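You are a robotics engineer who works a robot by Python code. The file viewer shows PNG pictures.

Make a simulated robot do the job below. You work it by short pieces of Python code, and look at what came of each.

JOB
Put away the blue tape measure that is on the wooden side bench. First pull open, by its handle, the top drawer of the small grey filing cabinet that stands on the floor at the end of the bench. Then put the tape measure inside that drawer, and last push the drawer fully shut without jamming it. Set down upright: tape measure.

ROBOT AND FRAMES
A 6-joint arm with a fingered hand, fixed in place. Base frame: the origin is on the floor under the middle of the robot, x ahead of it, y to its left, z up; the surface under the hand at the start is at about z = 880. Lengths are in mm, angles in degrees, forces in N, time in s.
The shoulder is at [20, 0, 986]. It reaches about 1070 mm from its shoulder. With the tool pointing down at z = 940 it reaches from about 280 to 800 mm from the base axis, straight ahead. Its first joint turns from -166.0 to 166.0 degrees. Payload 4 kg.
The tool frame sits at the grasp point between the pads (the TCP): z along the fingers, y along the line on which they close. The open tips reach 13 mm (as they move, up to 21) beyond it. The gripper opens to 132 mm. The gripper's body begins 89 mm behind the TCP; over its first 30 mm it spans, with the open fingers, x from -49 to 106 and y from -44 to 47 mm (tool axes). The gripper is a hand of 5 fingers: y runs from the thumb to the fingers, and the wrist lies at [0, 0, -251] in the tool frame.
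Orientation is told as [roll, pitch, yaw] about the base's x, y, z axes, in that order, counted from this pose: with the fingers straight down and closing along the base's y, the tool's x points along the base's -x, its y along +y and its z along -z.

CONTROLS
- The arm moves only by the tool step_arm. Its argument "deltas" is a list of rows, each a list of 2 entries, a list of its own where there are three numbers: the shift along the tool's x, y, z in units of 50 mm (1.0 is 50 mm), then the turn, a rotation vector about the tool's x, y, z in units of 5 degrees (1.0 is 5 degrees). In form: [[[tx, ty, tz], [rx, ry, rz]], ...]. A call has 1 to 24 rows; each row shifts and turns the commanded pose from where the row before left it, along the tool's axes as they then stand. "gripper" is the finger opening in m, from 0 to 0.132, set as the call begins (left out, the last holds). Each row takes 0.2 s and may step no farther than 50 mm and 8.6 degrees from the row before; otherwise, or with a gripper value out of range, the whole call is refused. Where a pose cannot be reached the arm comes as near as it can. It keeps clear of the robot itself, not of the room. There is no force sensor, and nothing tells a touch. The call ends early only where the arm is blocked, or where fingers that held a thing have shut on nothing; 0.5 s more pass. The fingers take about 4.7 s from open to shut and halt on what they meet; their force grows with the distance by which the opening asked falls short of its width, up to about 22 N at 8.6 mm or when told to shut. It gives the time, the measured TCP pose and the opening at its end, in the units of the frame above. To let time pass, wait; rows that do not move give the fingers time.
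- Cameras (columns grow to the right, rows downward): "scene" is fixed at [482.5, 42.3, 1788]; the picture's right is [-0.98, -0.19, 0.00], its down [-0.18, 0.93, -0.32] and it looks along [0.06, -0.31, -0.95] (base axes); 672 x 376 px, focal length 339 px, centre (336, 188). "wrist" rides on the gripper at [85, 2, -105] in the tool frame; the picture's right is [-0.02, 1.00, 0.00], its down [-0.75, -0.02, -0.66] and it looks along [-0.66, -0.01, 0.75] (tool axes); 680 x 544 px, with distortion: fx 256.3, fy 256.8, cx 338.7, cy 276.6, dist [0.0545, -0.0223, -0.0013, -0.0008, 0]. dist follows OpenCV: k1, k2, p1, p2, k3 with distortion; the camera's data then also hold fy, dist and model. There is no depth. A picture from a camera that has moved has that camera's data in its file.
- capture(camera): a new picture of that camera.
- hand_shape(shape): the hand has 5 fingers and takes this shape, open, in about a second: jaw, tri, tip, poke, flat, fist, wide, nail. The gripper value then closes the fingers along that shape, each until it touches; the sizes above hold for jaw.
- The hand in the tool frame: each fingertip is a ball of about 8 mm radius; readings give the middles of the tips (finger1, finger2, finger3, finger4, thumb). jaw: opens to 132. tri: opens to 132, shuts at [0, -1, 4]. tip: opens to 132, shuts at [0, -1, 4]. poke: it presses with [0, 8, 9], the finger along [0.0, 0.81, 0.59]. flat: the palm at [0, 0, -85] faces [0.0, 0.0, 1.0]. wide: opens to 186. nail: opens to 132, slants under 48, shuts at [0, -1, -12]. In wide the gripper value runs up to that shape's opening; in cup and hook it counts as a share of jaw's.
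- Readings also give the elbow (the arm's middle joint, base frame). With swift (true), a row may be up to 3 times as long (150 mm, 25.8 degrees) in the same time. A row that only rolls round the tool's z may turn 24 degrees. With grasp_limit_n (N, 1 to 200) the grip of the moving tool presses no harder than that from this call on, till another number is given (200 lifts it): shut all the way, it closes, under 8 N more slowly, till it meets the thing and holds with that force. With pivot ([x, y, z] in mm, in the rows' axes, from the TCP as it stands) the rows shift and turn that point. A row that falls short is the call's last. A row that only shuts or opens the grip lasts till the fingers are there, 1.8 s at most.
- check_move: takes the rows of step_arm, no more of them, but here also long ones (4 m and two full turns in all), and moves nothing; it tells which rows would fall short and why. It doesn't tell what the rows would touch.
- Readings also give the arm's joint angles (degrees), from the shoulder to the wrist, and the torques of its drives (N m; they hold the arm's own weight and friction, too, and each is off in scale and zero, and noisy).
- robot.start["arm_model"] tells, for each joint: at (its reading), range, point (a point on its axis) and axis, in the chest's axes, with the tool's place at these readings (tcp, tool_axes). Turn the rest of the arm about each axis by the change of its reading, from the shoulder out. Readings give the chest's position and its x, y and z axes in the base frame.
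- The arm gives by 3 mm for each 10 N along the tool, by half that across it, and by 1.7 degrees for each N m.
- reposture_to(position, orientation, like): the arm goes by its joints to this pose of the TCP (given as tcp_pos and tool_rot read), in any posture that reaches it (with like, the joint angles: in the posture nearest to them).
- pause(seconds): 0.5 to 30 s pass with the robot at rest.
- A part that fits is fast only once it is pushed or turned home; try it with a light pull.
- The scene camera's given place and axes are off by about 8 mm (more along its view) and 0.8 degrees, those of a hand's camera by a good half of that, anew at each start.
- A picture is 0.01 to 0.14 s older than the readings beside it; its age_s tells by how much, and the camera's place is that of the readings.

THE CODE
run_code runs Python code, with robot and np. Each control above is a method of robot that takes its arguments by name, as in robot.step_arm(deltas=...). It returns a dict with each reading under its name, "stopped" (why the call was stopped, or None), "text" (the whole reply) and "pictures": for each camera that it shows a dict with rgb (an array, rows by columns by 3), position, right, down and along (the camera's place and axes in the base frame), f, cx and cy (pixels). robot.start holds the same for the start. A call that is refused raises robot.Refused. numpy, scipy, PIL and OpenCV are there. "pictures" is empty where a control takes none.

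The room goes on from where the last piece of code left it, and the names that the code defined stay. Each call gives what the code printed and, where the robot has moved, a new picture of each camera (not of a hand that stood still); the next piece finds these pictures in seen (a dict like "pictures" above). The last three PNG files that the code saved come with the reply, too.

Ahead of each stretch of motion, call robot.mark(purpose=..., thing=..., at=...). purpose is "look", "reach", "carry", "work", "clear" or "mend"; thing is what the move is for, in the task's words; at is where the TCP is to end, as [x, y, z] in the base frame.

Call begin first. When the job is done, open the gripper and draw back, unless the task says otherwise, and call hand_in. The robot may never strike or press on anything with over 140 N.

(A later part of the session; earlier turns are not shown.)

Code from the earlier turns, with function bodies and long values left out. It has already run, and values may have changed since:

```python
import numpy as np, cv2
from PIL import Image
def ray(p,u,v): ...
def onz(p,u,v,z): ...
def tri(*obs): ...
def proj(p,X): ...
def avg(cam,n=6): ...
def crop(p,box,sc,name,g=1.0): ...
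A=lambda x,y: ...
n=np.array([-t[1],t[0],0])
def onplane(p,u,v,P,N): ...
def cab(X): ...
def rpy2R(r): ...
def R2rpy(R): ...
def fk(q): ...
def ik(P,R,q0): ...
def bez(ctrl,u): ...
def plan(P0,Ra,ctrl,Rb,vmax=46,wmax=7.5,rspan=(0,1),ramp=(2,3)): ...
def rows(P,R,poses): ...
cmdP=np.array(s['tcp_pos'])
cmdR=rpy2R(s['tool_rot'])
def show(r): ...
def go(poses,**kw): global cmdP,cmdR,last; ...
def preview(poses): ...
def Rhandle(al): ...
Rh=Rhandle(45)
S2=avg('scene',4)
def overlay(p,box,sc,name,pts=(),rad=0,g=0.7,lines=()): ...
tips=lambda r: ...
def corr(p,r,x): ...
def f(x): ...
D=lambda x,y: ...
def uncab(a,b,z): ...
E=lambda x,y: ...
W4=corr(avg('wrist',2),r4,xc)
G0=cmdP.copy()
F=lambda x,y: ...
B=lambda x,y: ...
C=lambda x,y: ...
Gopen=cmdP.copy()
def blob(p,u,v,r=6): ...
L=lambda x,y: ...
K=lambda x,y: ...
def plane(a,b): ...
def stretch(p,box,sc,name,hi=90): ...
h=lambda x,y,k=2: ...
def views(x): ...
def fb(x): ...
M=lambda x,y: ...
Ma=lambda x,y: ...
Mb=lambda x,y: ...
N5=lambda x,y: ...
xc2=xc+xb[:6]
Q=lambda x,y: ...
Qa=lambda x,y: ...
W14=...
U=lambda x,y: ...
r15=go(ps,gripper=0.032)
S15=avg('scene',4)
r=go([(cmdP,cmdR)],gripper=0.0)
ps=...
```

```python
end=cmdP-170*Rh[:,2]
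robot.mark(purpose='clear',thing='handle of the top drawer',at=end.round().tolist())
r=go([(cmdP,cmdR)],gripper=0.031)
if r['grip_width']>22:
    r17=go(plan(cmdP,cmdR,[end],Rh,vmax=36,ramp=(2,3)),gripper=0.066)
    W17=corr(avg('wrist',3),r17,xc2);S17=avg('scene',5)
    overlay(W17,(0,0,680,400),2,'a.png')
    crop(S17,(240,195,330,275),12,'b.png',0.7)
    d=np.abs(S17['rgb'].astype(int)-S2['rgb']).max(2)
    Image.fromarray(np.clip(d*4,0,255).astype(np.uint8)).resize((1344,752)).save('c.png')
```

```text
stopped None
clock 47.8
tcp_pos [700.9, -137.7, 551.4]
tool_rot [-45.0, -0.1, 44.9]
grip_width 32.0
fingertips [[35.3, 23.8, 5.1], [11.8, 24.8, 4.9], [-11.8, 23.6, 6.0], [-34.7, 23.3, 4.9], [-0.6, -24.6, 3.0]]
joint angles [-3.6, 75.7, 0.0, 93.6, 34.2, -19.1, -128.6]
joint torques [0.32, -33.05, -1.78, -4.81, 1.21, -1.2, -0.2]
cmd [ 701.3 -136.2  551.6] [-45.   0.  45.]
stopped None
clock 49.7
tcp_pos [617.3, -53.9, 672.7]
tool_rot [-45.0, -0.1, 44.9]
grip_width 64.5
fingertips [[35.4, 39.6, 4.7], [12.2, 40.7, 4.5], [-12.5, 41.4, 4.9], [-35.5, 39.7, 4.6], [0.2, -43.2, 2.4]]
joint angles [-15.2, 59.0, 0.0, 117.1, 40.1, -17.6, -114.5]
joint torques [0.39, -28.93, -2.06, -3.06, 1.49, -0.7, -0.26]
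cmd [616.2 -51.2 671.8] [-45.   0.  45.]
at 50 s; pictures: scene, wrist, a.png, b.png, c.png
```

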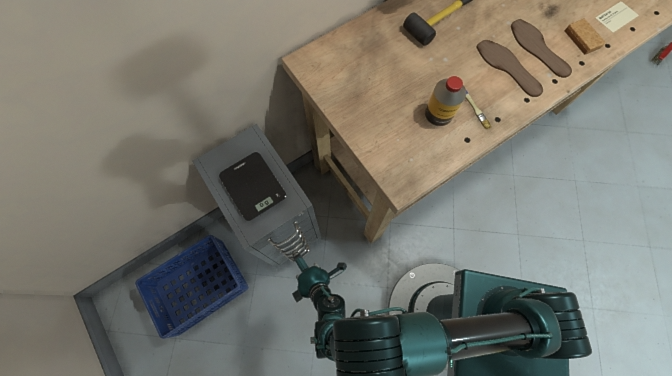

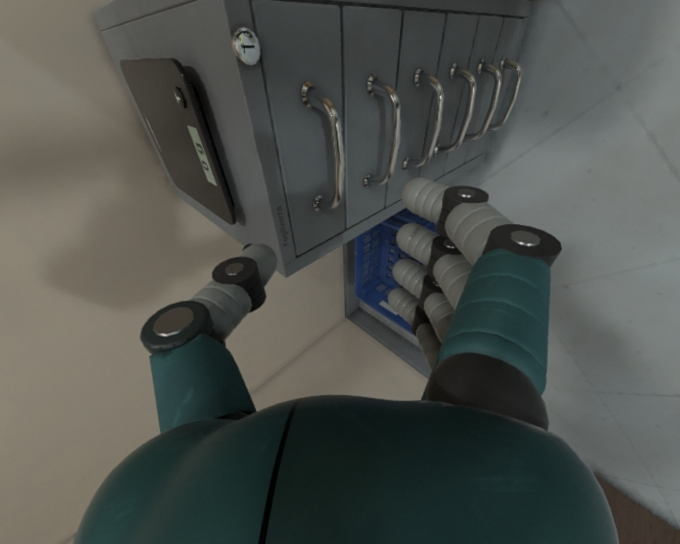

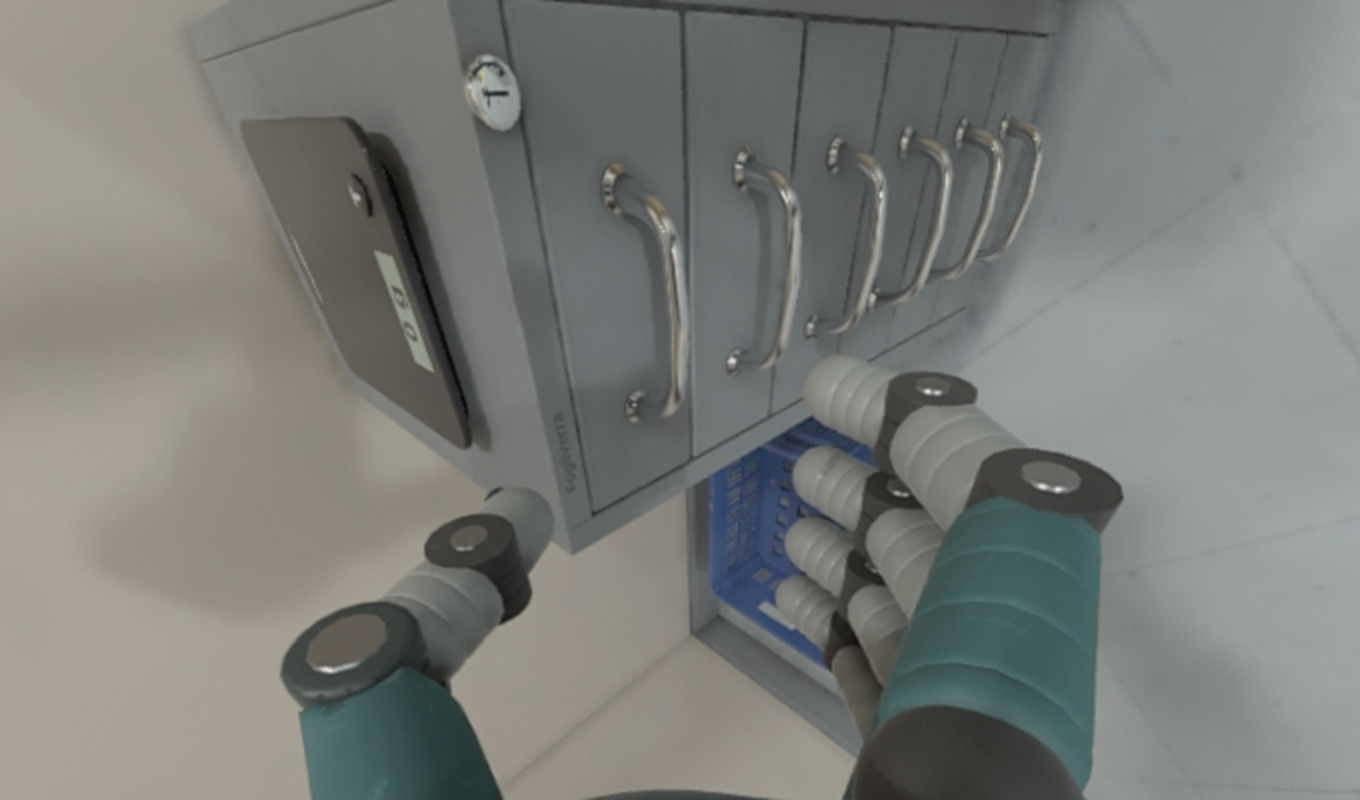

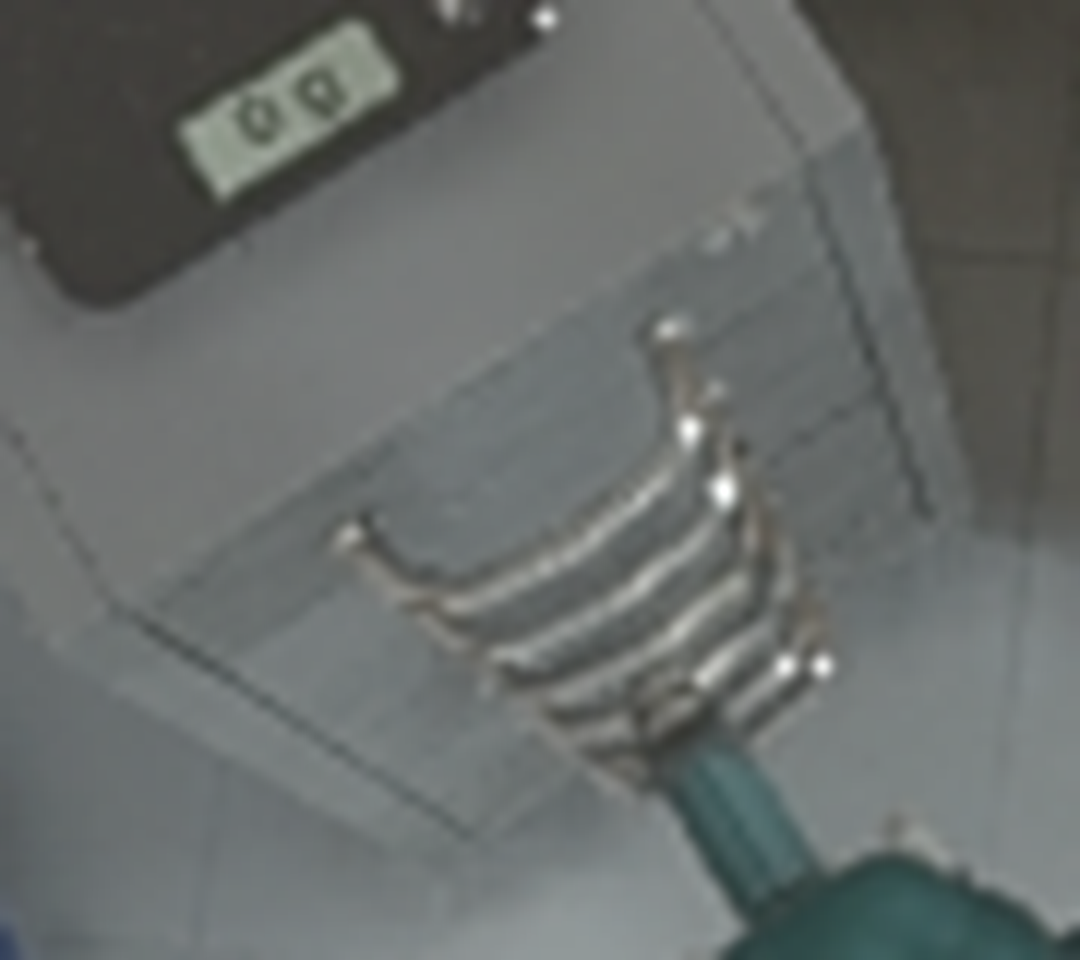

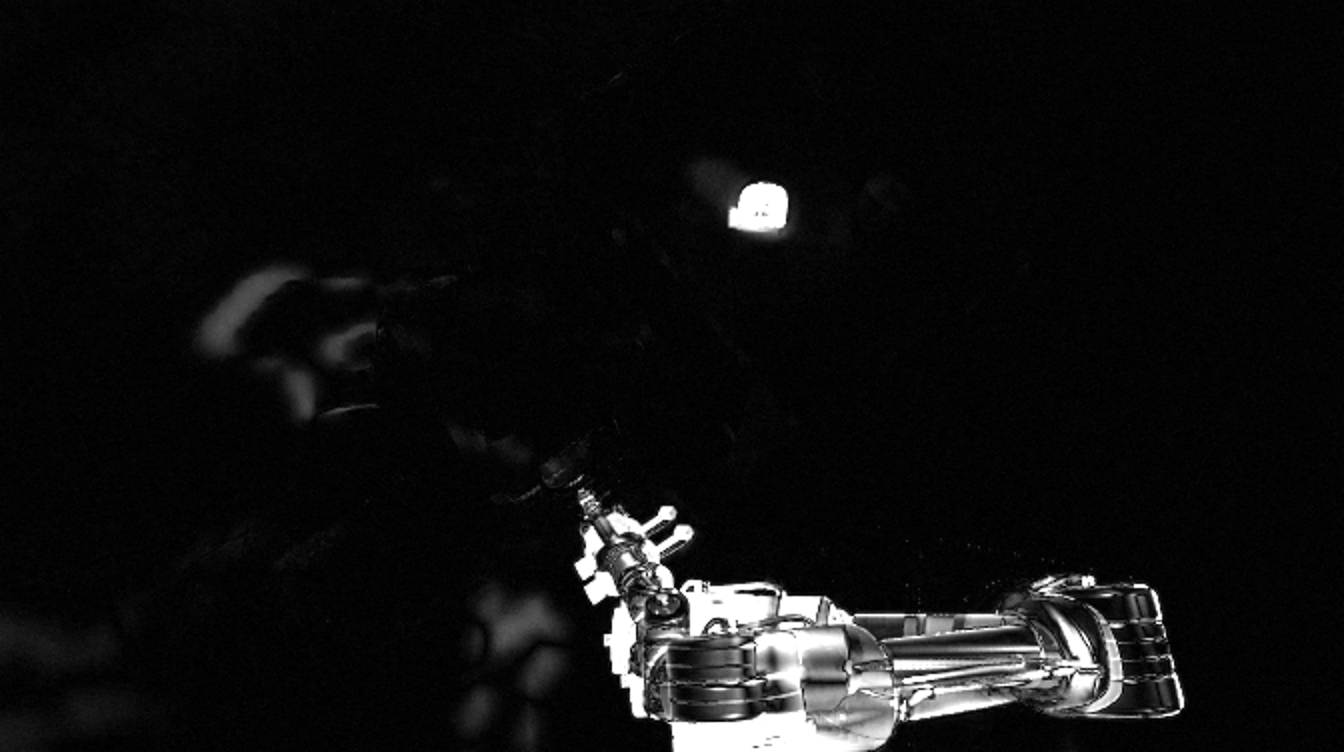

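Request:
hand_in()

```text
Handed in.
```

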